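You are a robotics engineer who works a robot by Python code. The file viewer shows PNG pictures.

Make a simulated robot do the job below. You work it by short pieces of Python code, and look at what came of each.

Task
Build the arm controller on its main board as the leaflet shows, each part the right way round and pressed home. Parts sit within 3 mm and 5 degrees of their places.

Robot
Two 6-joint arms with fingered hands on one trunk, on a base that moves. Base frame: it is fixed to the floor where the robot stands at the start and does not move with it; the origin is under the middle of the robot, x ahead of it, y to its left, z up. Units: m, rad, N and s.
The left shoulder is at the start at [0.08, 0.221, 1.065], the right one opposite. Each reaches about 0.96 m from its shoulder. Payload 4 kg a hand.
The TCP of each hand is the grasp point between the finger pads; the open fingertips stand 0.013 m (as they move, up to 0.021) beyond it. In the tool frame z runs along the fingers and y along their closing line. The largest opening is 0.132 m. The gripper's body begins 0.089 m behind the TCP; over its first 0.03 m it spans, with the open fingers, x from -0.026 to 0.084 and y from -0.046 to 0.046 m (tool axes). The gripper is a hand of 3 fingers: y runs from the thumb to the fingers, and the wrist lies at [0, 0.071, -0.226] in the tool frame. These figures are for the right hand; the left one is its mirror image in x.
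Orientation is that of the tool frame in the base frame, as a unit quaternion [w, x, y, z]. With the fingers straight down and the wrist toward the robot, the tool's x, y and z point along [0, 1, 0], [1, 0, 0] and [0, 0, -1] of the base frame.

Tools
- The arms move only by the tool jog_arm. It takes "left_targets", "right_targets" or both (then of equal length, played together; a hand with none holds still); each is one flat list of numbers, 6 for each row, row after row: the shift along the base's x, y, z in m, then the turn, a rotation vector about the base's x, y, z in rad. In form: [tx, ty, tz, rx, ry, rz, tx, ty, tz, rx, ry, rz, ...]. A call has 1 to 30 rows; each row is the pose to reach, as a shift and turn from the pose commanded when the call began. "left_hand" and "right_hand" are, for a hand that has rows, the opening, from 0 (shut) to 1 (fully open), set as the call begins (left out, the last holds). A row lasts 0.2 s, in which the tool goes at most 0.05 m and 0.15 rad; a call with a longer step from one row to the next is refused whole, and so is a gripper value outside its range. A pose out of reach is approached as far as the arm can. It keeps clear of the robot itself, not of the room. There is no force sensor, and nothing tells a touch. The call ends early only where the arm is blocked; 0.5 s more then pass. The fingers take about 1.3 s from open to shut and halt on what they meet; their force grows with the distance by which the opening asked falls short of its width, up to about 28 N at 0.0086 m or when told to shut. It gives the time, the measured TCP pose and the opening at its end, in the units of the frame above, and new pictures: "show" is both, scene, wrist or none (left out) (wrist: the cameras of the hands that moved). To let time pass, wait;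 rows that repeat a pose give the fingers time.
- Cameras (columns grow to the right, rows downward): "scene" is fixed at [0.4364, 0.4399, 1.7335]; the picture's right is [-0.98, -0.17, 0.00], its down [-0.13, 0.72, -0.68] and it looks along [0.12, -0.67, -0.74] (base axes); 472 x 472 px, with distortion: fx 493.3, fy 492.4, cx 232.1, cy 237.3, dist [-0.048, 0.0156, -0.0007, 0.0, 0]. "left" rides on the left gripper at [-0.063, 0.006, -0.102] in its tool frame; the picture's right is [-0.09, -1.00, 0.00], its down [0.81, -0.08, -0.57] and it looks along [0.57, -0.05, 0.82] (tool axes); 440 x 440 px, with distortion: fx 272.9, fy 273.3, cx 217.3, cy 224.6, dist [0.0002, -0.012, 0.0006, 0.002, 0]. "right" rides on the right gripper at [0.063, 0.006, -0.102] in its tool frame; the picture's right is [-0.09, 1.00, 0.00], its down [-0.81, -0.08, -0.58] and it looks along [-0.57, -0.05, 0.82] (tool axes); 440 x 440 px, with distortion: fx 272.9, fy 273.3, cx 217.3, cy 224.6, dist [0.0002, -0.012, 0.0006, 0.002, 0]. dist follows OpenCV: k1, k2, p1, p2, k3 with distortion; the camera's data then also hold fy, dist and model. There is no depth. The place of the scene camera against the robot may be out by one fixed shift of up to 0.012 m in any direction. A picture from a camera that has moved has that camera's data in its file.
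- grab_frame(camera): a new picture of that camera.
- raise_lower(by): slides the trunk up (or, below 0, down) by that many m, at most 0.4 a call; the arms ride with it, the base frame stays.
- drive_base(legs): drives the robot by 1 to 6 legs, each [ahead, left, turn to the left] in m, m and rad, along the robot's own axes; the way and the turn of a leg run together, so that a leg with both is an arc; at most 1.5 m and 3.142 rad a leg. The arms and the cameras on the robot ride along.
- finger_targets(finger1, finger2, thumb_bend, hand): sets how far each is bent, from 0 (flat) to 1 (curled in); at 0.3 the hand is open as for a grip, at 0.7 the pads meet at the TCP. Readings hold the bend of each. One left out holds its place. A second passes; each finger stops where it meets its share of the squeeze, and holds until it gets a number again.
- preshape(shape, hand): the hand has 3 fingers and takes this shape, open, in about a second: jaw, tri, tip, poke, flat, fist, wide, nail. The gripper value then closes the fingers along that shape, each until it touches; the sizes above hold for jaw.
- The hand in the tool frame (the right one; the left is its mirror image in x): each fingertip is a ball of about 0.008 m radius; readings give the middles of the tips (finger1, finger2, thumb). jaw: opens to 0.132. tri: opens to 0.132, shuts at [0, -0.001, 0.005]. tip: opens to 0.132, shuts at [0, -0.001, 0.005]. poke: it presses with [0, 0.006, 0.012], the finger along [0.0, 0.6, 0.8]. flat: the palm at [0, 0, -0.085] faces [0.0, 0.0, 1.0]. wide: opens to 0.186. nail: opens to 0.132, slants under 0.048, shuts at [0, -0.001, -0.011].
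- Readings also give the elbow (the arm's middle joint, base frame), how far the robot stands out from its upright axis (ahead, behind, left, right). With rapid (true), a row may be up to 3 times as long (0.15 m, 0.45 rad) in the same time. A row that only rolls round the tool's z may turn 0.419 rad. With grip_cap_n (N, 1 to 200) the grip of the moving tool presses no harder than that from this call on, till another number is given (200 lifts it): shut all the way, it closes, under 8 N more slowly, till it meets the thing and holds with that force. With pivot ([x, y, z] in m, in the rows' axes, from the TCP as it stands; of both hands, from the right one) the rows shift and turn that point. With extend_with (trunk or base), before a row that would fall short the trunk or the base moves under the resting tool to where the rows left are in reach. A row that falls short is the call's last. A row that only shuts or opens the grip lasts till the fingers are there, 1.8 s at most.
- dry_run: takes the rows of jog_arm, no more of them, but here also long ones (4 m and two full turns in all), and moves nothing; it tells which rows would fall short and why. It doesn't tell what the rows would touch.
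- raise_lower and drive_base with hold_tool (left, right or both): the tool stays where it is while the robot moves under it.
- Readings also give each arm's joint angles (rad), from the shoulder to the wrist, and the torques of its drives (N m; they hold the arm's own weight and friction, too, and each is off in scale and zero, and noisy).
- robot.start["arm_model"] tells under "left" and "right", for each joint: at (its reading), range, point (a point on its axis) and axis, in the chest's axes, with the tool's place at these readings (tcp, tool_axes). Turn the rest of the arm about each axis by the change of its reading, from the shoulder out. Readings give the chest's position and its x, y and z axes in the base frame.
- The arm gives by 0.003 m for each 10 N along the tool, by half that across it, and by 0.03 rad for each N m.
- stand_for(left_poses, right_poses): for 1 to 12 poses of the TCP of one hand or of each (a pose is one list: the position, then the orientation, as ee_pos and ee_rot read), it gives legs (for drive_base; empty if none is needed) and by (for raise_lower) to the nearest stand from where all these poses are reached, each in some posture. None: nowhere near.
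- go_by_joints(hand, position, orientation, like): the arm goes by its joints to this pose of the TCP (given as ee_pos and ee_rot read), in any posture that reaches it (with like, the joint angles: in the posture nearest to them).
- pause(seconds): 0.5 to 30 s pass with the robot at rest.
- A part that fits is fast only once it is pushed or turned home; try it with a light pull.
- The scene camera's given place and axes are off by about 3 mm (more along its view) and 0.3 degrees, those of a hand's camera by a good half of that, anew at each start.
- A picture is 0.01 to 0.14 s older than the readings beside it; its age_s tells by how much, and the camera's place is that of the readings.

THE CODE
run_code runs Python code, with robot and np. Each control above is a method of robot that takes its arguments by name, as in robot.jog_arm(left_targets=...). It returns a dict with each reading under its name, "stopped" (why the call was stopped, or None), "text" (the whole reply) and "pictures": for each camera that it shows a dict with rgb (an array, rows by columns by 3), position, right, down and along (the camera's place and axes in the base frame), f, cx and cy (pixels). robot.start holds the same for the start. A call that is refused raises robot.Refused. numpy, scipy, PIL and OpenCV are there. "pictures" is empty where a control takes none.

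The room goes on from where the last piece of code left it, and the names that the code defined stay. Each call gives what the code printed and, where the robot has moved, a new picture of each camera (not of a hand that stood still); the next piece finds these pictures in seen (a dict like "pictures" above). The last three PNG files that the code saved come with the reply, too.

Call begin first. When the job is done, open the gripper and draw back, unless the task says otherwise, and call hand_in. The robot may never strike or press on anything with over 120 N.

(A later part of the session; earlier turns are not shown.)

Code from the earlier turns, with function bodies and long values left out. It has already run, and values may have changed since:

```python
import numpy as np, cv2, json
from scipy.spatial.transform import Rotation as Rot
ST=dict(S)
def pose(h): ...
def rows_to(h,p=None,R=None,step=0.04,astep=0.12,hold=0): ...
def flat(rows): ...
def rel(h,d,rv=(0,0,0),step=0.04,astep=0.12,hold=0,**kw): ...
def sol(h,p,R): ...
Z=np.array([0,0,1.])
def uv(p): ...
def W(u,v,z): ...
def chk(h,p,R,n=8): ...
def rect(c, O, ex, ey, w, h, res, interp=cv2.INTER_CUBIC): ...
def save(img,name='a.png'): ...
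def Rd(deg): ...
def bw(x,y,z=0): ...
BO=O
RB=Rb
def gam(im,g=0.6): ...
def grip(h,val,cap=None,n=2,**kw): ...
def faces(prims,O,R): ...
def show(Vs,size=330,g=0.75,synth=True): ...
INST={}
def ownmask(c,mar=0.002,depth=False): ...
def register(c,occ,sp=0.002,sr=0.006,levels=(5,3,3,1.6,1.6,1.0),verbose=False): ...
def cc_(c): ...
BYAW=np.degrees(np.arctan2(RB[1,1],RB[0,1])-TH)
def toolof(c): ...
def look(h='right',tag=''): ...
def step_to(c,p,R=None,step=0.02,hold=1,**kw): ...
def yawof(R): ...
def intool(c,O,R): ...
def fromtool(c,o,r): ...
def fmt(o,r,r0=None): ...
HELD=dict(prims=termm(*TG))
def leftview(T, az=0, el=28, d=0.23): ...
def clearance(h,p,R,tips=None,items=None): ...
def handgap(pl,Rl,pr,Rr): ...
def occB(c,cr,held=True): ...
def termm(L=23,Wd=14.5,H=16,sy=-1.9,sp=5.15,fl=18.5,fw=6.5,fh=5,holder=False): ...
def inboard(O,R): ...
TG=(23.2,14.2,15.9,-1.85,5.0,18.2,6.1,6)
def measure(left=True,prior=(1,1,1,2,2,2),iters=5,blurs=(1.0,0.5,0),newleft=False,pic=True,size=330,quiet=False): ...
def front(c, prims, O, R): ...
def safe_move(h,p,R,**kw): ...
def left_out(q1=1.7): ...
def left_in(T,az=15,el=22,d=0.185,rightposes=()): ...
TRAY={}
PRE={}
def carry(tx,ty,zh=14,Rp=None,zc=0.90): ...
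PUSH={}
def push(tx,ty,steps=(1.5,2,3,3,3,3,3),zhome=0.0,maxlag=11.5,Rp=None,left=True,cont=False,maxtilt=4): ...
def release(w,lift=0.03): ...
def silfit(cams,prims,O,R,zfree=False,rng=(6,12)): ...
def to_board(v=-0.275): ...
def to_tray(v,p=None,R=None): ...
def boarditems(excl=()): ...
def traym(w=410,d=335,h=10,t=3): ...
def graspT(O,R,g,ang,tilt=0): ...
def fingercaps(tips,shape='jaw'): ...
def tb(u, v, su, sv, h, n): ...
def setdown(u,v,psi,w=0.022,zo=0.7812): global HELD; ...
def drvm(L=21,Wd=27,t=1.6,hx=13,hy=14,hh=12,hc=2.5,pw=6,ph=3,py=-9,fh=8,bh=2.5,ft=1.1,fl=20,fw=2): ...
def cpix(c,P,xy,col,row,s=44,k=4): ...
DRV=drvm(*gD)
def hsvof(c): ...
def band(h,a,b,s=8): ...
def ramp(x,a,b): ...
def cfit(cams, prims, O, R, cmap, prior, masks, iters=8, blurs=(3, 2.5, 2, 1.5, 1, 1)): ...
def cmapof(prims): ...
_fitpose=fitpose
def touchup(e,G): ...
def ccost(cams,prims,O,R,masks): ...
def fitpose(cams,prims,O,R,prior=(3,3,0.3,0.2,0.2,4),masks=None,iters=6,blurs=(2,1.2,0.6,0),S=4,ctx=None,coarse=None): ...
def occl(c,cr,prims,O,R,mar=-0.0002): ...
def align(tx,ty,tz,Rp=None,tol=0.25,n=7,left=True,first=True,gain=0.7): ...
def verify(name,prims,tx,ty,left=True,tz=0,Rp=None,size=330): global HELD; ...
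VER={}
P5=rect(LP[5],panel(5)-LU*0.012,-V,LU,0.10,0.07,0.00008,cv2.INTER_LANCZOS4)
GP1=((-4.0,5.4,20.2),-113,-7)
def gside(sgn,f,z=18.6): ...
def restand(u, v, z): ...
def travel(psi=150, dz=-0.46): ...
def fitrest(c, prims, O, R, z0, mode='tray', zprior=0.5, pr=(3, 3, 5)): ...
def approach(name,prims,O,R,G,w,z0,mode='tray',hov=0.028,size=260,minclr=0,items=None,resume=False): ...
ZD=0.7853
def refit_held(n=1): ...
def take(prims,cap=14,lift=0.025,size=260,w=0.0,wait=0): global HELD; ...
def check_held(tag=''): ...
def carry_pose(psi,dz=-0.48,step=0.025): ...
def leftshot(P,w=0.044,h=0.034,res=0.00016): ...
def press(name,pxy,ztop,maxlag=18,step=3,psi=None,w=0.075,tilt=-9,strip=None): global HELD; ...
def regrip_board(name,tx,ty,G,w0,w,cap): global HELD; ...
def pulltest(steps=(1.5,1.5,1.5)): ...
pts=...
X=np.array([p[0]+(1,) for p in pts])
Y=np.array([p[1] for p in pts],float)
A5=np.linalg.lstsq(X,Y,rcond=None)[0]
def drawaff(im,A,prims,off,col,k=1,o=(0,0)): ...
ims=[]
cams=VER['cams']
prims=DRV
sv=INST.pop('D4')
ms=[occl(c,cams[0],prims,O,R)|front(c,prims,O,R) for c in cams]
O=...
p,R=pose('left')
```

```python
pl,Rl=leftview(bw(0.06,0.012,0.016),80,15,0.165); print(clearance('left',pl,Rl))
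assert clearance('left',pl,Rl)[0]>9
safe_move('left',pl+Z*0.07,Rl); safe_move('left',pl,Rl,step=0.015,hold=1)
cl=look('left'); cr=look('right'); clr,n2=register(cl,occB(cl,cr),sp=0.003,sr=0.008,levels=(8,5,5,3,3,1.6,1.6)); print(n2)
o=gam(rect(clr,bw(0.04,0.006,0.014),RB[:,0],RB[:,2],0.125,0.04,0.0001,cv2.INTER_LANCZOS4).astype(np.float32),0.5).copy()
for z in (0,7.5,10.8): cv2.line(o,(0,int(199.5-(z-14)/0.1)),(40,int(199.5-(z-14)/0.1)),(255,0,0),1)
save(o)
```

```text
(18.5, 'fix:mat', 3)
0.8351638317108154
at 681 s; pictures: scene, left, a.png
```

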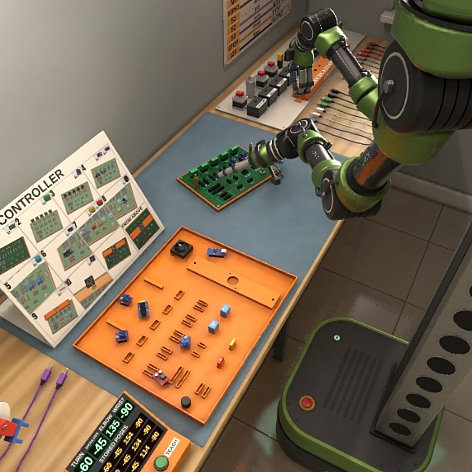

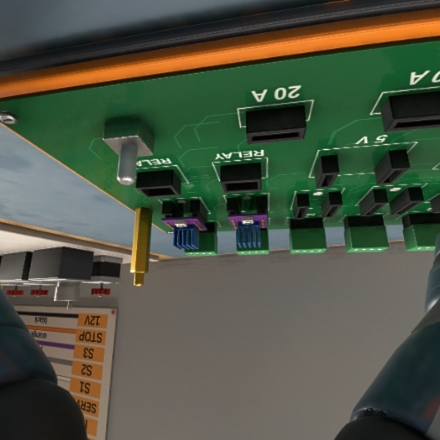

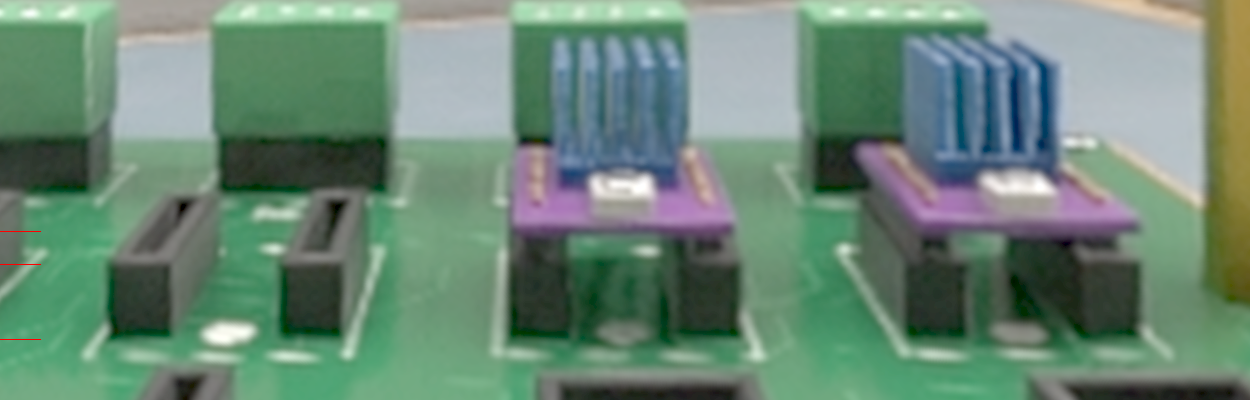

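```python
p,R=pose('left'); safe_move('left',p+Z*0.08,R)
pl,Rl=leftview(bw(-0.04,0.062,0.018),22,24,0.20); print(clearance('left',pl,Rl),chk('left',pl+Z*0.08,Rl)); safe_move('left',pl+Z*0.08,Rl)
safe_move('right',bw(-0.04,0.062,0.10),Rd(BYAW+180)); left_in(bw(-0.04,0.062,0.018),22,24,0.20)
INST['T2']=(termm(*TG),np.array([-0.04,0.062,0.0003]),np.eye(3))
regrip_board('T2',-40,62,((0,0,17.5),-90,0),0.022,0.0,14); pulltest((2,2,2))
```

```text
(28.3, 'fix:soleda', 3) (0.27, array([-0.32,  0.41,  0.  ,  1.32,  0.24, -0.86, -2.73]))
left clr (28.3, 'fix:soleda', 3) [np.float64(61.9)]
part [-39.55  61.68   0.31] [-0.29 -0.16  0.55] tcp [-40.45  62.22  21.09] slip [-0.5 -0.2 -0.1  0.   0.4  0.5] ncc [0.85 0.56] w 0.0119
pull 2 tq 13.82 6.88 part [-39.6   61.41   0.29] [-0.59  0.06  0.48] tcp [-40.45  62.07  21.23] slip [-0.1  0.1 -0.2  0.4  0.1 -0.1] ncc [0.85 0.57] w 0.0119
pull 4 tq 15.28 8.03 part [-39.83  61.25   0.39] [-0.4   0.6   0.57] tcp [-40.27  61.85  22.02] slip [ 0.2  0.3 -0.7  0.4 -0.3  0.1] ncc [0.86 0.58] w 0.0119
pull 6 tq 16.36 9.15 part [-39.84  61.24   1.65] [-0.14  0.83  0.43] tcp [-40.07  61.81  23.68] slip [ 0.1  0.2 -0.4  0.1 -0.2 -0.1] ncc [0.86 0.57] w 0.0118
at 698 s; pictures: scene, right, left, a.png
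```

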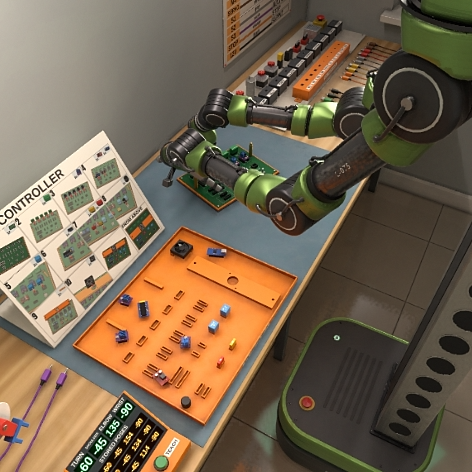

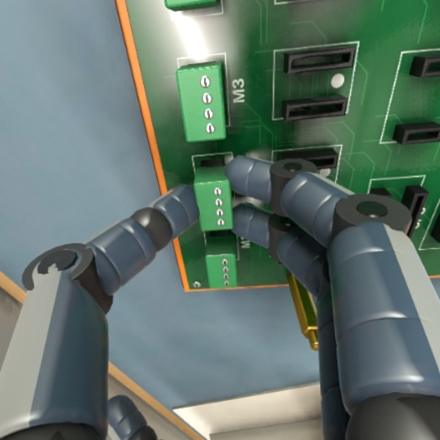

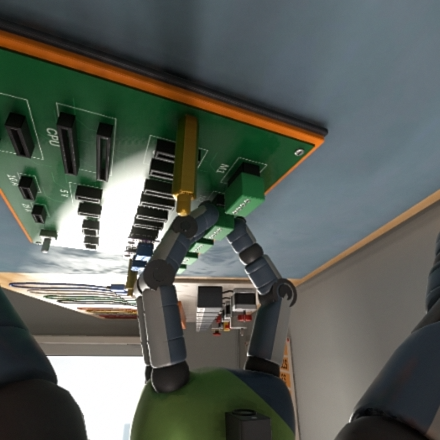

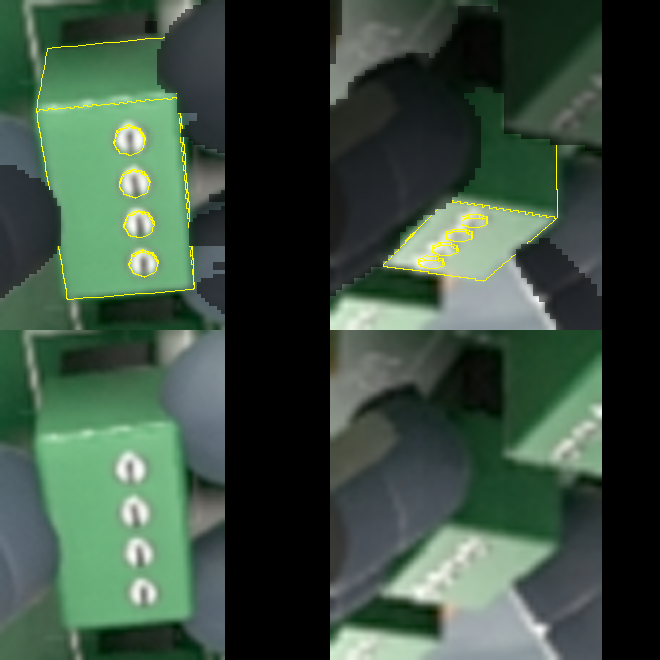

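```python
crr,O,R=measure(iters=4,blurs=(0.7,0))
ok=push(-40,62,steps=(3,3,2,2,2)); print(ok)
prims=HELD['prims']; release(0.022); verify('T2',prims,-40,62)
```

```text
part [-40.18  61.51   1.94] [-0.    0.99  0.5 ] tcp [-40.25  62.08  23.55] slip [0.  0.2 0.4 0.1 0.  0.1] ncc [0.85 0.57] w 0.0121
  push part [-40.7   61.84   1.56] [0.7 1.6 0.2] tcp z 22.4 lag 1.9 w 0.013 tq 11.21 4.19
  push part [-40.5   61.68   0.6 ] [0.5 1.9 0.1] tcp z 20.8 lag 3.2 w 0.0133 tq 9.77 3.23
  push part [-40.3   61.93  -0.15] [ 0.6  1.9 -0.1] tcp z 19.6 lag 4.0 w 0.014 tq 9.4 3.02
  push part [-40.29  61.89  -0.16] [0.4 1.8 0. ] tcp z 19.3 lag 5.8 w 0.0147 tq 9.05 2.19
  push part [-40.43  61.85  -0.27] [0.3 2.  0. ] tcp z 18.7 lag 7.2 w 0.015 tq 7.06 1.41
True
T2 seat [-39.78  61.3    0.19] [-0.92  0.58 -0.24] ncc [0.84 0.57]
at 705 s; pictures: scene, right, a.png
```

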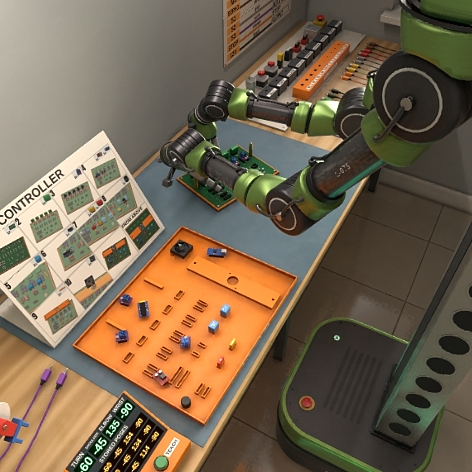

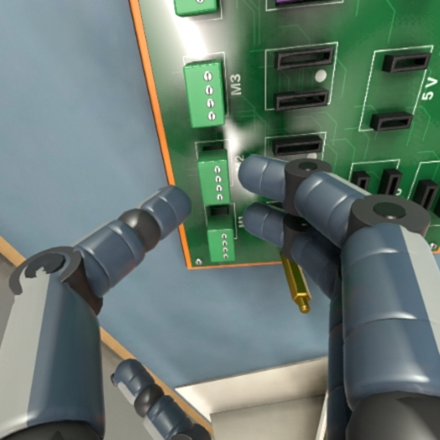

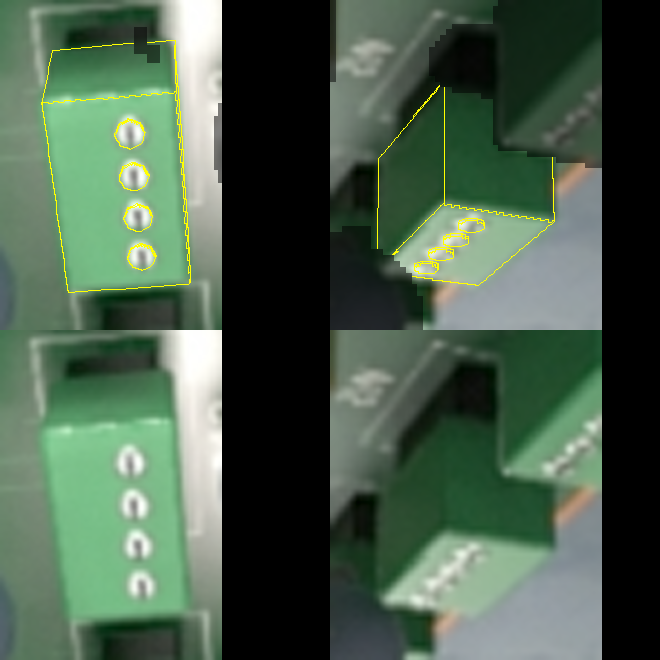

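```python
for k in ('T1','T2','T3','T4','T5'): INST[k]=(INST[k][0],np.r_[INST[k][1][:2],0.0003],np.eye(3))
for k in ('D4','D5'): INST[k]=(DRV,np.r_[INST[k][1][:2],0.0033],np.eye(3))
p,R=pose('right'); safe_move('right',np.r_[p[:2],0.90],R); left_out(); travel(165,-0.5); restand(0.215,-0.08,1.42)
G=gside(-1,1)
e=approach('dv3',*TRAY['dv3'],G,0.018,ZD)
assert np.abs(e[:2]).max()<1.3 and abs(e[2])<1.3
take(DRV,cap=10,lift=0.02,w=0.006)
```

```text
base (array([ 0.2148, -0.0766]), -0.321)
hover shift [-0.  -0.8  0.4] -0.2 fine [-0.  -0.2  0.4  0.   0.  -0.2]
clr (2.8, 'tray:hD', 14)
grasp err (tool) [ 0.41 -0.35  4.11] at [0.6137 0.1095 0.7851] 120.3 fine [-0.2  0.  -0.2  0.   0.  -0.4]
grasp err (tool) [ 0.68  0.09 -0.84] at [0.6139 0.1087 0.7852] 120.0 fine [-0.2 -0.  -0.1  0.   0.  -0.3]
w 0.0083 0.0085 tips [[0.0124, 0.0146, 0.0065], [-0.012, 0.0067, 0.0038], [-0.0001, -0.0095, 0.0026]] before o [ 9.52 -2.32 22.19] after o [ 8.65 -1.06 24.63] rot [0.5  2.96 0.56]
at 729 s; pictures: scene, right, left, a.png
```

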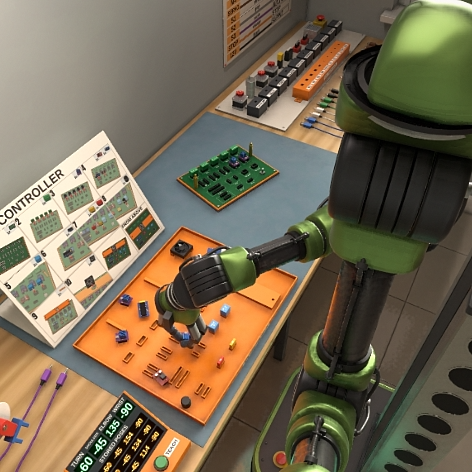

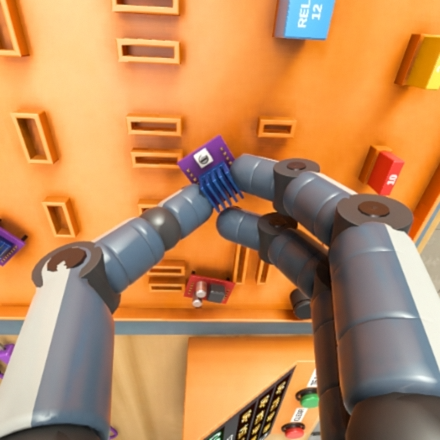

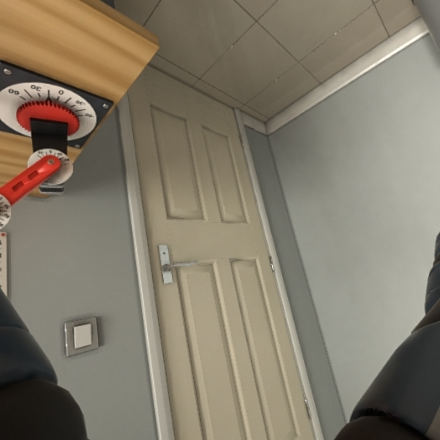

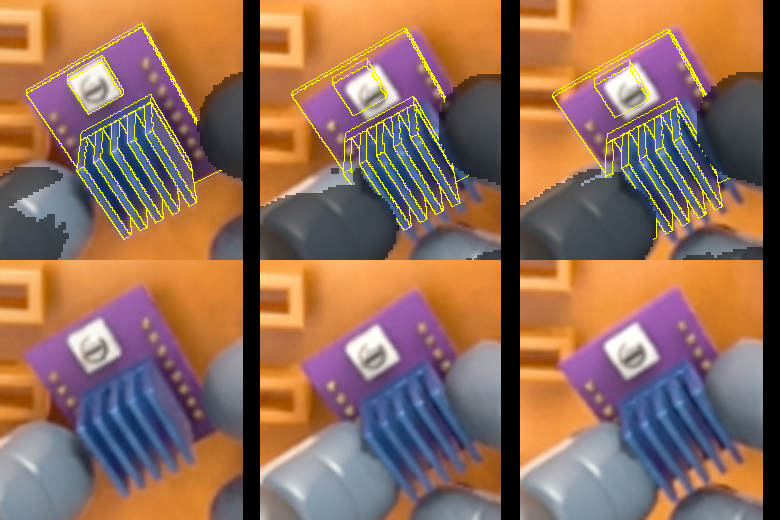

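```python
def refit_held(coarse=True):
    c=look(); O0,R0=fromtool(c,HELD['o'],HELD['r']); prims=HELD['prims']; cm=cmapof(prims); O,R=O0,R0
    if coarse and cm:
        for k in range(2): O,R,xc,_=cfit([c],prims,O,R,cm,(2,2,0.5,3,3,4),[occl(c,c,prims,O,R)],iters=5)
    O,R,x,sd,Vs=_fitpose([c],prims,O,R,(1.5,1.5,0.7,4,4,4),[occl(c,c,prims,O,R)],7,(1.0,0.8,0.5,0),4)
    HELD['o'],HELD['r']=intool(c,O,R); return np.r_[(O-O0)*1000,np.degrees(Rot.from_matrix(R@R0.T).as_rotvec())],Vs
HELD['o'],HELD['r']=PRE['o'],PRE['r']; Vs=check_held('tray')
p,R=pose('right'); safe_move('right',np.r_[p[:2],0.88],R,step=0.015); carry_pose(150,dz=-0.52); restand(0.215,-0.275,1.42); Vs+=check_held('mat')
print(fmt(HELD['o'],HELD['r'],PRE['r'])); save(show(Vs,260))
```

```text
tray held shift [-1.6  4.4 -1.6 10.  -5.7  1.8] 0.0085 [[0.0124, 0.0146, 0.0065], [-0.012, 0.0067, 0.0038], [-0.0001, -0.0095, 0.0026]]
base (array([ 0.2159, -0.2755]), -0.326)
mat held shift [-2.  -1.2  1.1 -5.6  6.6 -0. ] 0.0085 [[0.0124, 0.0146, 0.0065], [-0.012, 0.0067, 0.0038], [-0.0001, -0.0095, 0.0026]]
o [ 7.86  0.61 22.87] rot [ 3.25 -2.25 -1.47]
at 736 s; pictures: scene, right, left, a.png
```

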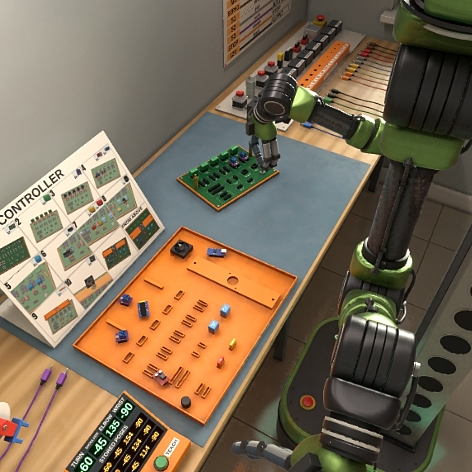

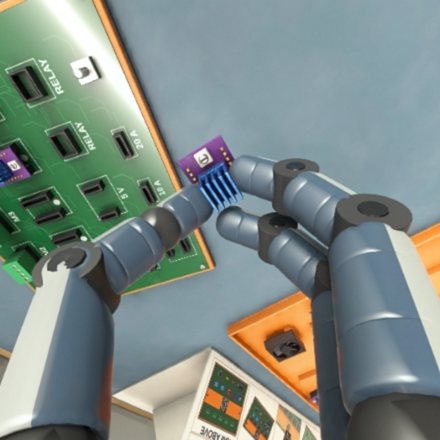

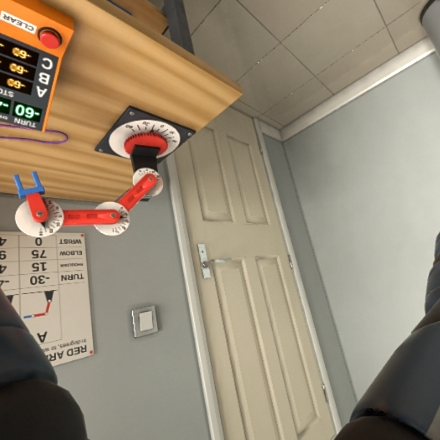

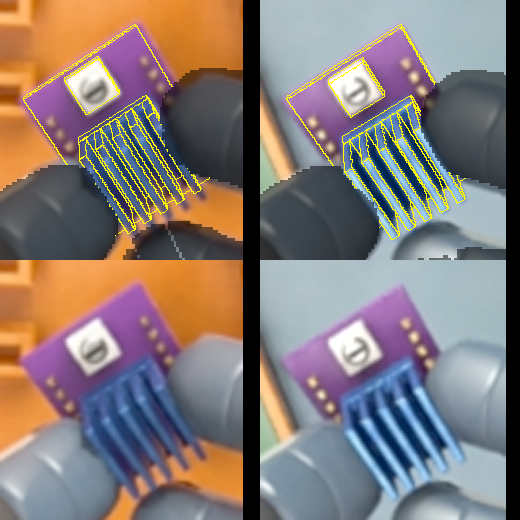

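```python
ZDM=0.7832
def regrasp(name,psi_down,G,w=0.007):
    setdown(0.62,-0.255,psi_down,w=0.019,zo=0.7818)
    prims,O,R=TRAY[name]; c=look(); O,R,x,Vs=fitrest(c,prims,O,R,ZDM,'mat',pr=(4,4,8)); print('on mat',uv(O),yawof(R)); TRAY[name]=(prims,O,R)
    pg,Rg=graspT(O,R,*G); print('psi',yawof(Rg)%360,chk('right',pg+Z*0.06,Rg))
    rel('right',[0,0,0.03])
    e=approach(name,prims,O,R,G,0.018,ZDM,'mat')
    assert np.abs(e[:2]).max()<1.3 and abs(e[2])<1.3
    take(prims,cap=10,lift=0.015,w=w,wait=3)
regrasp('dv3',108,GP1)
```

```text
setdown [np.float64(7.0), np.float64(5.8), np.float64(2.6), np.float64(1.5)]
on mat [ 0.6175 -0.2567  0.7833] 38.951321751206066
psi 195.95132175120605 (0.15, array([-0.69, -0.02,  0.  ,  1.87, -0.23, -1.31, -2.73]))
hover shift [ 0.3 -0.9 -0.2] 0.4 fine [ 0.  -0.  -0.2  0.   0.  -0.3]
clr (58.8, 'tray:wall', 11)
grasp err (tool) [ 0.27 -0.34  2.93] at [ 0.6163 -0.2577  0.7831] 39.5 fine [-0.  -0.1 -0.1  0.   0.  -0.5]
grasp err (tool) [ 0.19 -0.17  0.91] at [ 0.6177 -0.2574  0.7835] 39.4 fine [-0.1 -0.2  0.3  0.   0.  -0.8]
grasp err (tool) [ 0.56 -0.06 -0.05] at [ 0.6168 -0.258   0.7836] 39.5 fine [-0.1 -0.3  0.4  0.   0.  -0.7]
w 0.007 0.0083 tips [[0.0121, 0.0132, 0.0047], [-0.0112, 0.0103, 0.0037], [-0.0001, -0.0134, 0.0036]] before o [ 6.42  0.38 24.9 ] after o [ 6.75  3.49 24.02] rot [-3.25  1.67 -3.58]
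after wait [-0.6 -0.2  0.2 -0.2  0.9 -0.4] 0.0081 [[0.012, 0.0138, 0.0054], [-0.0112, 0.0103, 0.0037], [-0.0001, -0.0134, 0.0036]]
at 760 s; pictures: scene, right, a.png
```

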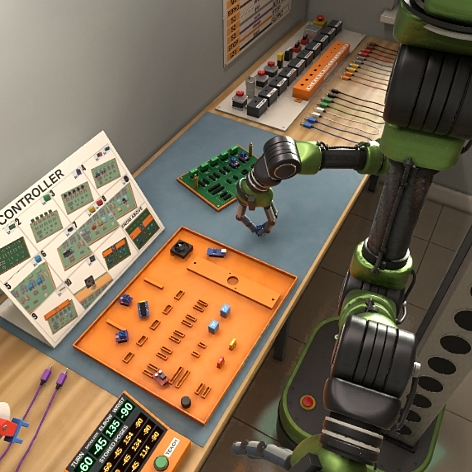

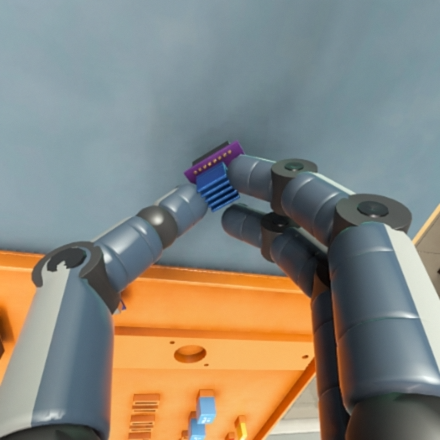

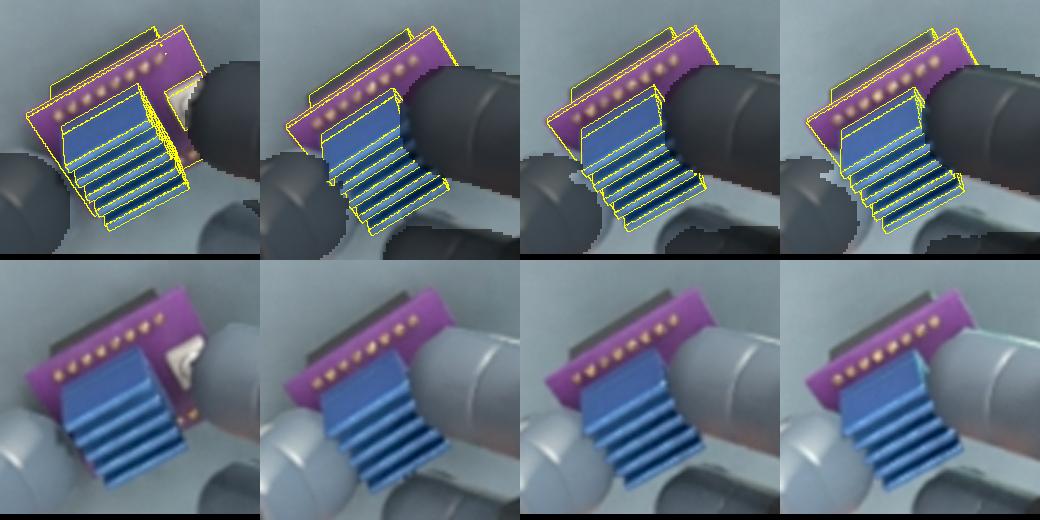

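```python
carry(0,18,zh=15); check_held('over')
for az,el,d in ((65,15,0.19),(55,16,0.19),(45,17,0.19)):
    pl,Rl=leftview(bw(0.0,0.018,0.016),az,el,d); print(az,clearance('left',pl,Rl),handgap(pl,Rl,*pose('right')),sol('left',pl,Rl)[0])
left_in(bw(0.0,0.018,0.016),55,16,0.19)
ok=align(0,18,10.0); print(ok)
```

```text
right clr at home (2.2, 'fix:sD2b', 4) margin 0.3
over held shift [-1.3 -0.8  1.8 -2.1  5.7  0.9] 0.0069 [[0.0124, 0.0128, 0.0044], [-0.0117, 0.0093, 0.005], [0.0002, -0.0133, 0.0038]]
65 (9.8, 'fix:p-1', 14) 64.1 (array([-0.71,  0.13,  0.  ,  1.37, -0.88, -0.92, -1.1 ]), 1.09)
55 (1.9, 'fix:p-1', 10) 61.1 (array([-0.62,  0.12,  0.  ,  1.39, -0.71, -0.75, -1.38]), 1.18)
45 (9.8, 'fix:p-1', 10) 58.9 (array([-0.53,  0.14,  0.  ,  1.37, -0.45, -0.62, -1.75]), 1.2)
left clr (1.9, 'fix:p-1', 10) [np.float64(61.1)]
Traceback (most recent call last):
  File "code121", line 5, in <module>
    left_in(bw(0.0,0.018,0.016),55,16,0.19)
    ~~~~~~~^^^^^^^^^^^^^^^^^^^^^^^^^^^^^^^^
  File "code63", line 17, in left_in
    print('left clr',cl,gaps); assert cl[0]>9 and min(gaps)>20
                                      ^^^^^^^^^^^^^^^^^^^^^^^^
AssertionError
at 765 s; pictures: scene, right
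```

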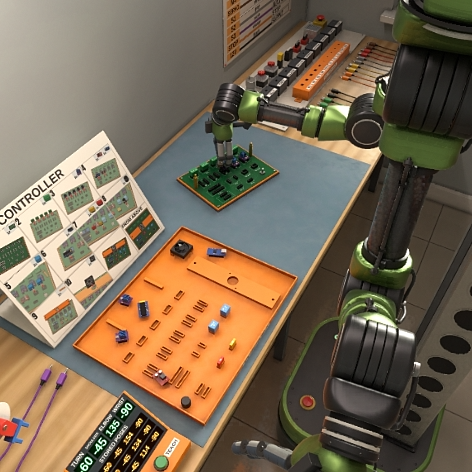

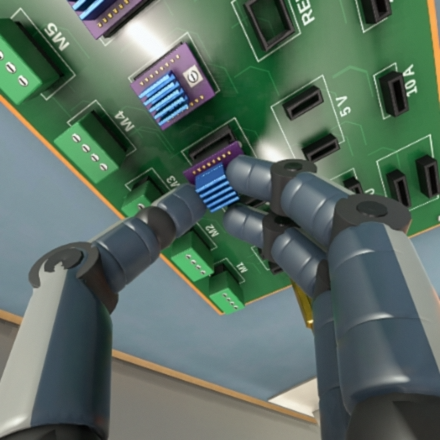

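```python
def left_auto(T,az0,el0=16,d0=0.19,rightposes=(),minclr=15):
    cand=[]
    for daz in (0,8,-8,16,-16,24,-24,35,-35):
        for de in (0,4,8):
            for dd in (0,-0.012,0.015):
                cand.append((abs(daz)/8+de/4*0.9+abs(dd)*50,az0+daz,el0+de,d0+dd))
    for sc,az,el,d in sorted(cand):
        pl,Rl=leftview(T,az,el,d)
        if min(clearance('left',pl+Z*z,Rl)[0] for z in (0,0.015,0.03,0.08))<minclr: continue
        if min(handgap(pl+Z*z,Rl,*x) for x in list(rightposes)+[pose('right')] for z in (0,0.08))<22: continue
        so=[sol('left',pl+Z*z,Rl) for z in (0,0.08)]
        if not all(so) or min(s[0][1] for s in so)<0.08 or any(s[0][0][6]>0 for s in so): continue
        print('left view',az,el,d); p,R=pose('left')
        if ST['left_joint angles'][0]<0.2 and p[2]<pl[2]+0.05: safe_move('left',p+Z*0.08,R)
        return left_in(T,az,el,d,rightposes)
    raise RuntimeError('no left view')
left_auto(bw(0.0,0.018,0.016),75)
ok=align(0,18,10.0); print(ok)
```

```text
left view 75 16 0.20500000000000002
left clr (26.2, 'fix:sh', 9) [np.float64(70.9)]
Traceback (most recent call last):
  File "code122", line 18, in <module>
    left_auto(bw(0.0,0.018,0.016),75)
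    ~~~~~~~~~^^^^^^^^^^^^^^^^^^^^^^^^
  File "code122", line 16, in left_auto
    return left_in(T,az,el,d,rightposes)
  File "code63", line 23, in left_in
    safe_move('left',pl,Rl,step=0.02,hold=1); LEFT['c']=None
    ~~~~~~~~~^^^^^^^^^^^^^^^^^^^^^^^^^^^^^^^
  File "code63", line 6, in safe_move
    if r['stopped'] or np.linalg.norm(pose(h)[0]-p)>0.006: raise RuntimeError('fell short '+str(r['stopped'])+str(pose(h)[0]-p))
                                                           ^^^^^^^^^^^^^^^^^^^^^^^^^^^^^^^^^^^^^^^^^^^^^^^^^^^^^^^^^^^^^^^^^^^^^
RuntimeError: fell short None[0.0007 0.0046 0.0814]
at 772 s; pictures: scene, left
```

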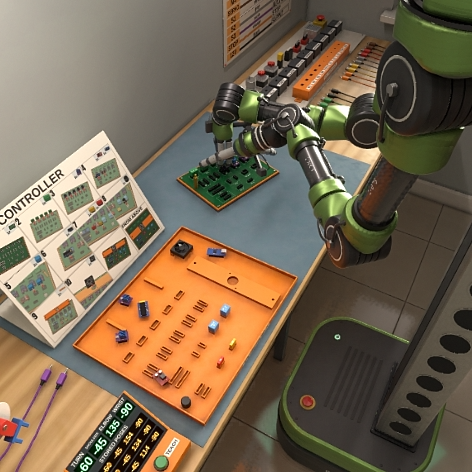

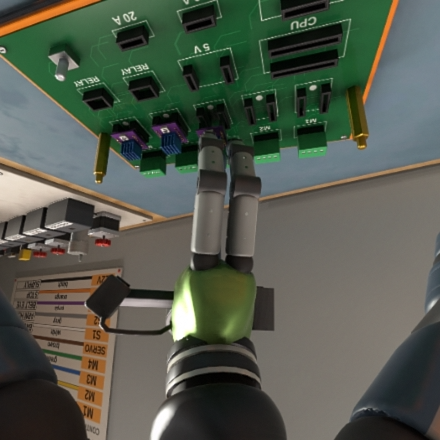

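```python
pl,Rl=leftview(bw(0.0,0.018,0.016),75,16,0.205)
print(robot.dry_run(left_targets=flat(rows_to('left',pl,Rl,0.02)))['text'])
for az in (60,45,30):
    p2,R2=leftview(bw(0.0,0.018,0.016),az,20,0.20); print(az,clearance('left',p2,R2),robot.dry_run(left_targets=flat(rows_to('left',p2,R2,0.02)))['text'][:200])
print(ST['left_joint angles'],ST['left_elbow'],ST['right_elbow'])
```

```text
left hand would fall short: row 1, 2, 3, 4, 5 (row 1: the arm would meet the other arm; short by 0.016 m and 0.0 rad; another posture of the arm reaches the last pose; with extend_with the robot looks for a place from which the rows are in reach)
left fingertips at the last pose, as now bent (base frame): [[0.497, -0.65, 0.823], [0.507, -0.666, 0.838], [0.67, -0.546, 0.843]]
60 (12.0, 'fix:p-1', 10) every row is in reach
left fingertips at the last pose, as now bent (base frame): [[0.511, -0.618, 0.829], [0.517, -0.637, 0.843], [0.705, -0.564, 0.847]]
45 (11.9, 'fix:p-1', 10) every row is in reach
left fingertips at the last pose, as now bent (base frame): [[0.53, -0.586, 0.829], [0.53, -0.606, 0.843], [0.732, -0.584, 0.847]]
30 (30.2, 'T1:body', 14) every row is in reach
left fingertips at the last pose, as now bent (base frame): [[0.557, -0.56, 0.829], [0.552, -0.579, 0.843], [0.752, -0.61, 0.847]]
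[-0.801, 0.112, 0.0, 1.658, -0.866, -1.3, -1.166] [0.2939, -0.2177, 1.0503] [0.2711, -0.5863, 1.0777]
at 772 s; pictures: scene
```

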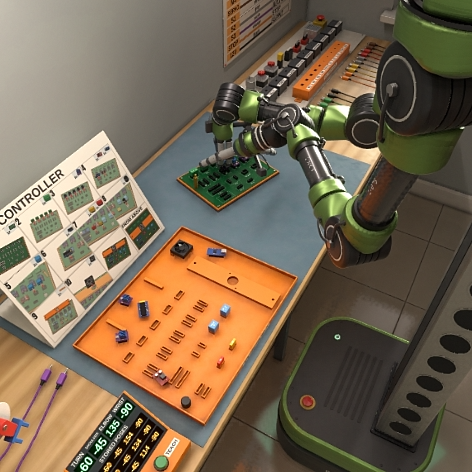

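```python
T=bw(0.0,0.018,0.016); p2,R2=leftview(T,62,20,0.21); print(clearance('left',p2,R2)); safe_move('left',p2+Z*0.08,R2)
left_in(T,62,20,0.21)
ok=align(0,18,10.0); print(ok)
```

```text
(23.0, 'fix:p-1', 14)
left clr (23.0, 'fix:p-1', 14) [np.float64(62.0)]
part [ 2.32 18.33 16.18] [-0.73 -4.42 -0.66] tcp [-2.34 26.25 38.03] slip [ 0.1  0.   0.3 -0.9 -2.2 -1.5] ncc [0.91 0.89] w 0.0063
part [ 0.01 17.47 10.02] [-0.57 -2.88  0.59] tcp [-3.55 25.06 33.07] slip [-0.3 -0.5 -0.8 -2.2  2.3  0.6] ncc [0.9  0.89] w 0.0063
part [-0.08 18.13  9.81] [-0.59 -1.73  0.49] tcp [-2.84 25.57 33.39] slip [-0.2 -0.1 -0.3 -0.6  1.3  0.5] ncc [0.9  0.89] w 0.0064
part [ 0.23 17.88  9.36] [-0.71 -0.7   0.15] tcp [-1.71 25.19 33.48] slip [-0.1 -0.1 -0.4 -0.5  1.2  0.2] ncc [0.89 0.89] w 0.0064
True
at 781 s; pictures: scene, right, left, a.png
```

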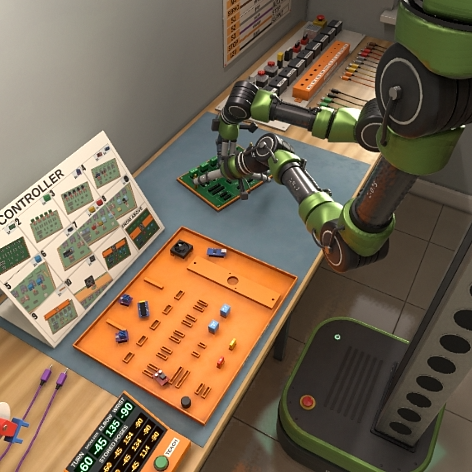

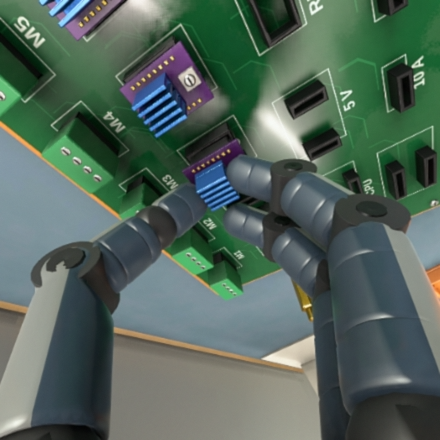

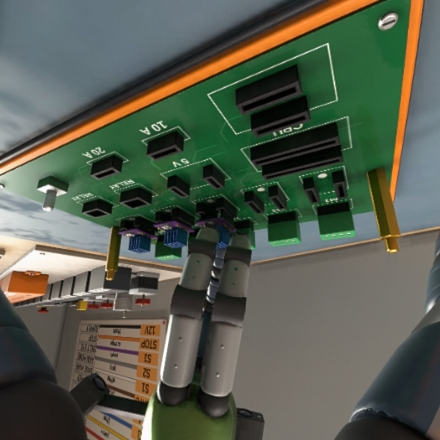

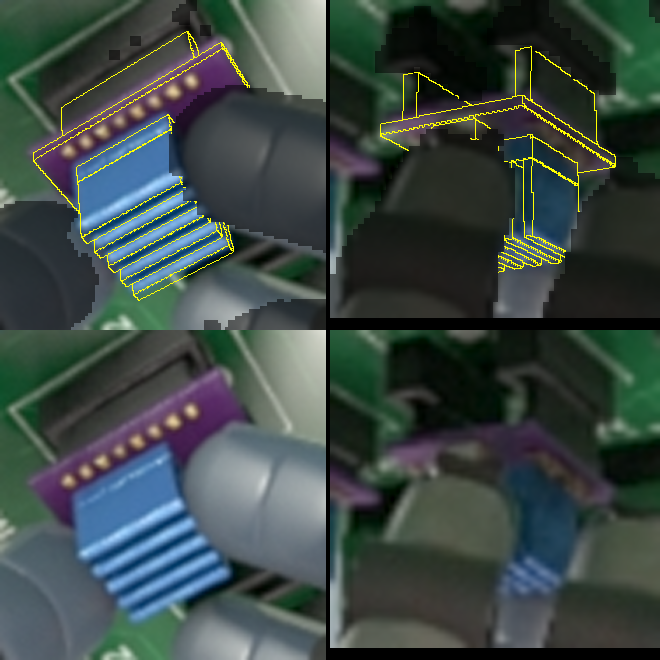

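```python
def multifit(cams,prims,O,R,tilts=(-7,0,7),axis=1,prior=(1.5,1.5,1.5,4,4,4),extra_mask=None):
    crr=cams[0]; res=[]; piv=O+R@np.array([0,0,0.009])
    for t in tilts:
        dR=Rot.from_rotvec(R[:,axis]*np.radians(t)).as_matrix(); R1=dR@R; O1=piv+dR@(O-piv)
        ms=[occl(c,crr,prims,O,R)|(front(c,prims,O,R) if extra_mask else False) for c in cams]
        O1,R1,x,sd,Vs=_fitpose(cams,prims,O1,R1,prior,ms,7,(0.8,0.6,0.4,0),4)
        e=np.mean([np.minimum(np.abs(v.img-v.m0).mean(2),30)[v.use].mean() for v in Vs[:1]])
        cc=ccost(cams[:1],prims,O1,R1,[ownmask(crr,0.0015)]) if cmapof(prims) else 0
        res.append((e*20+cc*0.5,O1,R1,Vs,e,cc))
    print('multi',[(round(float(r[4]),1),round(float(r[5]))) for r in res]); res.sort(key=lambda r:r[0]); return res[0][1:4]
cams=HELD['cams']; O,R=fromtool(cams[0],HELD['o'],HELD['r'])
O,R,Vs=multifit(cams,DRV,O,R,extra_mask=True); print(inboard(O,R)); save(show(Vs,330)[:330])
```

```text
multi [(12.2, 395), (8.9, 249), (7.9, 195)]
(array([-0.5696, 17.828 ,  8.4134]), array([-0.6903,  3.1707, -0.2554]))
at 781 s; pictures: a.png
```

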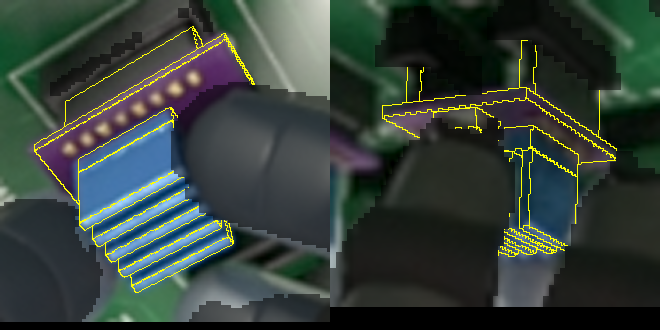

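```python
import inspect, datetime as _dt
cams=HELD['cams']
print(inboard(O,R) if 'inboard' in globals() else None)
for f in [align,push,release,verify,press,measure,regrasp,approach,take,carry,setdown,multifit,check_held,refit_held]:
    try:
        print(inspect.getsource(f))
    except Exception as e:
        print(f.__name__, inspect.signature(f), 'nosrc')
```

```text
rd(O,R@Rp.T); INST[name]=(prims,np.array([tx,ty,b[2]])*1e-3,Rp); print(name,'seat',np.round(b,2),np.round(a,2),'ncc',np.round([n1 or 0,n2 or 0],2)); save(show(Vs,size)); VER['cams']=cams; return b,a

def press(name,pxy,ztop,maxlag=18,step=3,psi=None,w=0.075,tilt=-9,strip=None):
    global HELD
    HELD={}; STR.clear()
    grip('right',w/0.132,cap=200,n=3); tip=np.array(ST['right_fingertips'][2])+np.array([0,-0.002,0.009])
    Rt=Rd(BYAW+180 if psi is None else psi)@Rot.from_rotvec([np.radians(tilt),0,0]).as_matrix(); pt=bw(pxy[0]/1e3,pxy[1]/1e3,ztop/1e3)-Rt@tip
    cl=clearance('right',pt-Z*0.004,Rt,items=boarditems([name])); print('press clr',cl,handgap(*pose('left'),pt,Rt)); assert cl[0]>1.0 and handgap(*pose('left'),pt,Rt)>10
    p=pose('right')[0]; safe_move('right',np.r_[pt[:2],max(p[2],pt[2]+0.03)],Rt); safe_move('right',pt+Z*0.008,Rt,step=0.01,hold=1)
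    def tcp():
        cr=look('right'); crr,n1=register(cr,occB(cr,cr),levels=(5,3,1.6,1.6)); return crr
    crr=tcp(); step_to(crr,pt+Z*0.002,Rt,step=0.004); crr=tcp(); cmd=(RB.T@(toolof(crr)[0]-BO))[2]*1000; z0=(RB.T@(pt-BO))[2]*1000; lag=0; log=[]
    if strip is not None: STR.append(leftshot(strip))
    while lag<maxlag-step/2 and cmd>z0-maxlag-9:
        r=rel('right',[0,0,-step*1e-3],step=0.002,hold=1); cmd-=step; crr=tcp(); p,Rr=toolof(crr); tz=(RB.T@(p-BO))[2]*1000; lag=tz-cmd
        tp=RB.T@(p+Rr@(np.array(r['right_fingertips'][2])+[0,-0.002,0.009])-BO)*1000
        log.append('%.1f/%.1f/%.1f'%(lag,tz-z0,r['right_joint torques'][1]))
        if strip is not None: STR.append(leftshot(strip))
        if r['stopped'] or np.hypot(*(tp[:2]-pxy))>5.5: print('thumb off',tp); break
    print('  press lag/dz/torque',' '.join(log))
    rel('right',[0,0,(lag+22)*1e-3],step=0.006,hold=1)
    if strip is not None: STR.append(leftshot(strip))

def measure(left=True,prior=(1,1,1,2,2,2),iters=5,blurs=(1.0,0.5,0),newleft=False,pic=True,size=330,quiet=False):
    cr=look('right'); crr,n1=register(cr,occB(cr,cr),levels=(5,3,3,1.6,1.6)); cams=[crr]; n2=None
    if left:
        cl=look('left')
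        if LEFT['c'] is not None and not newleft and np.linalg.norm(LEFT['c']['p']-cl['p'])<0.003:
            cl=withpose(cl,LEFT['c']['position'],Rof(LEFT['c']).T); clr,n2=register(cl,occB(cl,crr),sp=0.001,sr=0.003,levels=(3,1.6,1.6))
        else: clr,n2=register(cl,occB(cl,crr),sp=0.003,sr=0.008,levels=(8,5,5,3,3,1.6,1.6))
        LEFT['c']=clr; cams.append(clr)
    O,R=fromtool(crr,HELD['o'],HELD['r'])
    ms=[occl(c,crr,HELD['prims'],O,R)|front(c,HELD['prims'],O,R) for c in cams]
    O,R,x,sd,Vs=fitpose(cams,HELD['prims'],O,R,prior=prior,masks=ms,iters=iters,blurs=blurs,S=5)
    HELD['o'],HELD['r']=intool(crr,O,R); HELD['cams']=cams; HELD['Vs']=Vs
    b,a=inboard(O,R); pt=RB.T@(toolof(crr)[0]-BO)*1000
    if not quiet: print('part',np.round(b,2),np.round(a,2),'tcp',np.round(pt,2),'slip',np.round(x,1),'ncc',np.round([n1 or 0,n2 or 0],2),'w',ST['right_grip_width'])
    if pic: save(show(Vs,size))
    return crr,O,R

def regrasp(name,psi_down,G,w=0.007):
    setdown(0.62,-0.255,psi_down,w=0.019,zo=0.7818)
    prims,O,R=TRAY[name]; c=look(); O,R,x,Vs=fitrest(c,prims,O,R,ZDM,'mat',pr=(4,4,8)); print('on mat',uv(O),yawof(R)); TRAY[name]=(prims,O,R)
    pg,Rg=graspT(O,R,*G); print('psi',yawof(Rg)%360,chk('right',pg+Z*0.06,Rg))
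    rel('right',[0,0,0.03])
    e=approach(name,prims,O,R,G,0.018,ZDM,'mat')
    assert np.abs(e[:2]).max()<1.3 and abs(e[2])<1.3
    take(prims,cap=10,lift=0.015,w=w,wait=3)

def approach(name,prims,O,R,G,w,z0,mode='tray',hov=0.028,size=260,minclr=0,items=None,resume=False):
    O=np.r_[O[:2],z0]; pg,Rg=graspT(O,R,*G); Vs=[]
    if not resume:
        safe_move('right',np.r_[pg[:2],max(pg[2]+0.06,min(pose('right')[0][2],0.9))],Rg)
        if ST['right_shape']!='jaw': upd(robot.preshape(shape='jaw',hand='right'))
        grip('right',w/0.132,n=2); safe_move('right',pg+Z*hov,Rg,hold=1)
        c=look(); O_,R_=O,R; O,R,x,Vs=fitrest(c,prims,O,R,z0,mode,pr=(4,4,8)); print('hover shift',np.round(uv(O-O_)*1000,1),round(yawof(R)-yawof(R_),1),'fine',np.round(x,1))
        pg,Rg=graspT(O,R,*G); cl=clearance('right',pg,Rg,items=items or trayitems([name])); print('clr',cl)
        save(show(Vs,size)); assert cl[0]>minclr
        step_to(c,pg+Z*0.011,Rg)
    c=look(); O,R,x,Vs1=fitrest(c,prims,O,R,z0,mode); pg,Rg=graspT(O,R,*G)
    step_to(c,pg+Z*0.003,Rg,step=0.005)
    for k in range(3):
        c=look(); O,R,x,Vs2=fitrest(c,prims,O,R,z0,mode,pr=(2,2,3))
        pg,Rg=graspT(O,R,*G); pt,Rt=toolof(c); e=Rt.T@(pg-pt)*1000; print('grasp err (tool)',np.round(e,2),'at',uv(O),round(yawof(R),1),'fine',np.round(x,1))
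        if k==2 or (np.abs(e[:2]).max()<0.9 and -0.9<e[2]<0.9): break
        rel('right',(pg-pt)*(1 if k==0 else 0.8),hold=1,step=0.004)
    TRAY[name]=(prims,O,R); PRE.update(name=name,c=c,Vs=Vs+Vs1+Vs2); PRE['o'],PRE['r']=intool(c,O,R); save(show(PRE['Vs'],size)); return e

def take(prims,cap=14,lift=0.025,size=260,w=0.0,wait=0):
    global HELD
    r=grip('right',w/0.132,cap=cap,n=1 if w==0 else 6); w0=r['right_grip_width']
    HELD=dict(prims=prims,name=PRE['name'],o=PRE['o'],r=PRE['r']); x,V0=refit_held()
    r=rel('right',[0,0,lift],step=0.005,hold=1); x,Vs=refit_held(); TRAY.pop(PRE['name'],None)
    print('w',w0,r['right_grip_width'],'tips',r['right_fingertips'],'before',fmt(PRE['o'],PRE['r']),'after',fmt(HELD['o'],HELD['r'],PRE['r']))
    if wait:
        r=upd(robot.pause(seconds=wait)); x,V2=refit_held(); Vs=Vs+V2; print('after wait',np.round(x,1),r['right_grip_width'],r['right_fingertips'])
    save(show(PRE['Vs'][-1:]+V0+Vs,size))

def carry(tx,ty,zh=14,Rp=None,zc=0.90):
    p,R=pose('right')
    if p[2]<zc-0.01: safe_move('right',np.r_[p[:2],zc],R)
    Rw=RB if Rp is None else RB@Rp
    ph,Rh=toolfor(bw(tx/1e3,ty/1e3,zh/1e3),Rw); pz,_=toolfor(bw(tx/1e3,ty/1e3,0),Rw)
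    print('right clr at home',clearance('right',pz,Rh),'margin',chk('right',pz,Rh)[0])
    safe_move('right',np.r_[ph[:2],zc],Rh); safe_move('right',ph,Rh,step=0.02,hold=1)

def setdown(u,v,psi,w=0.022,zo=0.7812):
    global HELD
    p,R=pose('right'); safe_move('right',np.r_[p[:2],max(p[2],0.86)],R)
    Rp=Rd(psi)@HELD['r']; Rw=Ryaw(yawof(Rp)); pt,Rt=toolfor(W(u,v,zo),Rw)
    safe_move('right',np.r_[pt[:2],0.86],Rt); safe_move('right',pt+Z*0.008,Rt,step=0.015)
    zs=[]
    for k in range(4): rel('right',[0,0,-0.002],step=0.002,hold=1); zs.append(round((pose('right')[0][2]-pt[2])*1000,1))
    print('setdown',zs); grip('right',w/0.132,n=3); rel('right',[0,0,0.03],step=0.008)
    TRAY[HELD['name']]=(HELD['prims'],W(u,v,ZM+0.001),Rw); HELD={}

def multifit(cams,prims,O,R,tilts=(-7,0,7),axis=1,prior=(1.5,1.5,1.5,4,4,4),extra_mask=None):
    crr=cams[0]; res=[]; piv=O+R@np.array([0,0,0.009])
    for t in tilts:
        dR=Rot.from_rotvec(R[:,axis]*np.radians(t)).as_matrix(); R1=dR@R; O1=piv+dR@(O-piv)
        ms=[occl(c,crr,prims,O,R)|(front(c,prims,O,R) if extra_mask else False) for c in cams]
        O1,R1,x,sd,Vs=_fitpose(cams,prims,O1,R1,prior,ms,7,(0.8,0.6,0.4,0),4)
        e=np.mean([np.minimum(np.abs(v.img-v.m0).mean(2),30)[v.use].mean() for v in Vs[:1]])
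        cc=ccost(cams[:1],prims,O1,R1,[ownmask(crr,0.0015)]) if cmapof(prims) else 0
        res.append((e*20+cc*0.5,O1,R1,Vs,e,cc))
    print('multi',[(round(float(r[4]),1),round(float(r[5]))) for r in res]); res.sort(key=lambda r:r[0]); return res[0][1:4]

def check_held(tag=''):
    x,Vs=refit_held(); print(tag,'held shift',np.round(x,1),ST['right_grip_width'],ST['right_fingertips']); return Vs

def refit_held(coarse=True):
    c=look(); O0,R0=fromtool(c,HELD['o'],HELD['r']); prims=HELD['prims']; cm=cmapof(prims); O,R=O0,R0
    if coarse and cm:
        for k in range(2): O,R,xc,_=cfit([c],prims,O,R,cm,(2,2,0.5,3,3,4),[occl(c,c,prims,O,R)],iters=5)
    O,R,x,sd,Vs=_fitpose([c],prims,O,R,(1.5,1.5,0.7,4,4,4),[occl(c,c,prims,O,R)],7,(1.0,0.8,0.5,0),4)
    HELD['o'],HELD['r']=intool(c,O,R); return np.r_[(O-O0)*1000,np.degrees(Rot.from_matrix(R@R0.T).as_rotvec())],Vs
at 781 s; pictures: none, as the robot has not moved
```

```python
print(inboard(O,R))
```

```text
(array([-0.5696, 17.828 ,  8.4134]), array([-0.6903,  3.1707, -0.2554]))
at 781 s; pictures: none, as the robot has not moved
```

```python
HELD['o'],HELD['r']=intool(cams[0],O,R)
rel('right',[0,0,0.002],step=0.002,hold=2)
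print(align(0,18,10,first=False,n=5))
```

```text
part [-0.53 17.54  9.85] [-0.01  3.84 -0.58] tcp [-1.58 24.72 34.78] slip [ 0.2 -0.   0.1  0.1 -0.9 -0.3] ncc [0.89 0.9 ] w 0.0064
part [-0.45 17.96 10.18] [ 0.5   1.1  -0.36] tcp [-2.97 25.02 34.78] slip [ 0.3  0.2  0.2  0.7 -1.1 -0.3] ncc [0.9  0.89] w 0.0064
part [-0.85 18.21 10.41] [0.23 0.64 0.02] tcp [-3.62 25.37 34.97] slip [ 0.2  0.2 -0.1  0.4 -0.5 -0.1] ncc [0.91 0.9 ] w 0.0064
part [-0.25 18.58 10.28] [ 0.46  0.86 -0.12] tcp [-2.87 25.62 34.92] slip [ 0.2  0.  -0.1  0.  -0.3 -0.1] ncc [0.91 0.9 ] w 0.0064
part [ 0.15 17.77  9.56] [-0.    0.3  -0.28] tcp [-2.68 25.04 34.16] slip [ 0.1  0.  -0.1 -0.  -0.3 -0.2] ncc [0.91 0.9 ] w 0.0064
True
at 786 s; pictures: scene, right, a.png
```

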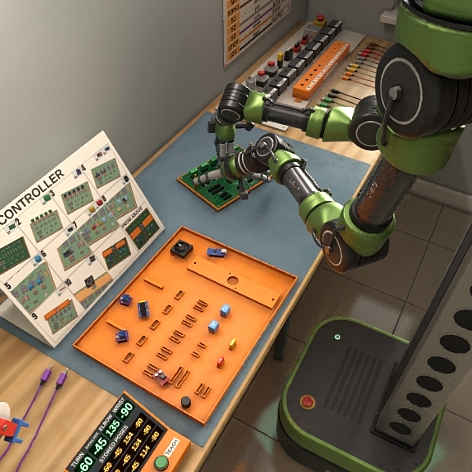

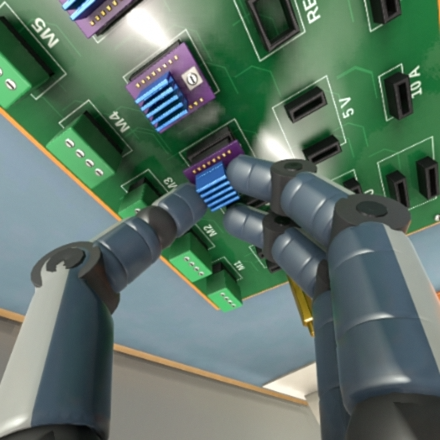

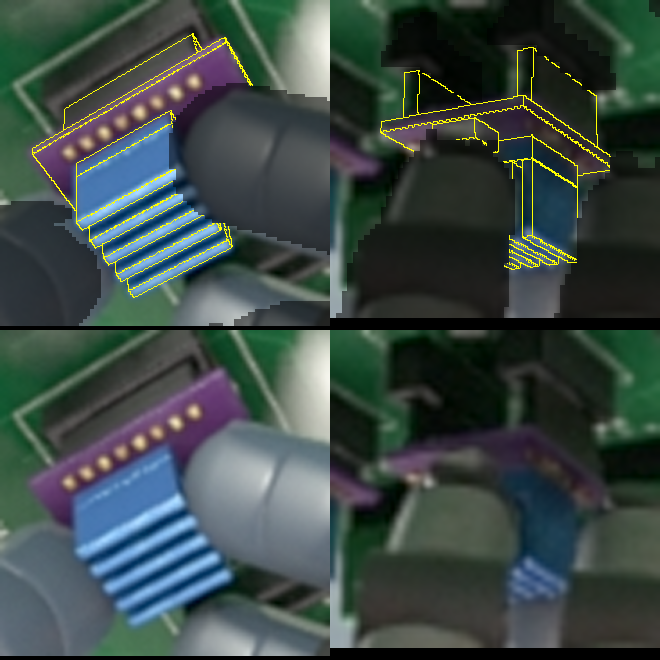

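```python
print(push(0,18,steps=(2,2,2,1.5,2,2),zhome=3.3,maxlag=3.5))
```

```text
push part [-0.46 17.96  7.51] [0.2 0.3 0.2] tcp z 32.0 lag -0.2 w 0.0064 tq 11.33 5.83
  push part [-0.04 17.71  5.91] [ 0.2  1.2 -0.3] tcp z 30.4 lag 0.3 w 0.0064 tq 12.02 5.38
  push part [ 0.08 18.32  4.16] [ 0.1  1.  -0.8] tcp z 28.6 lag 0.5 w 0.0064 tq 11.93 5.78
  push part [ 0.15 18.21  3.48] [ 0.3  0.7 -0.6] tcp z 27.9 lag 1.3 w 0.0064 tq 10.76 5.61
  push part [ 0.04 17.93  3.35] [ 0.3  0.4 -0.4] tcp z 27.4 lag 2.7 w 0.0069 tq 10.07 4.54
  push part [-0.11 17.97  3.29] [ 0.2  0.7 -0.2] tcp z 27.0 lag 4.3 w 0.0074 tq 9.13 3.02
False
at 790 s; pictures: scene, right, a.png
```

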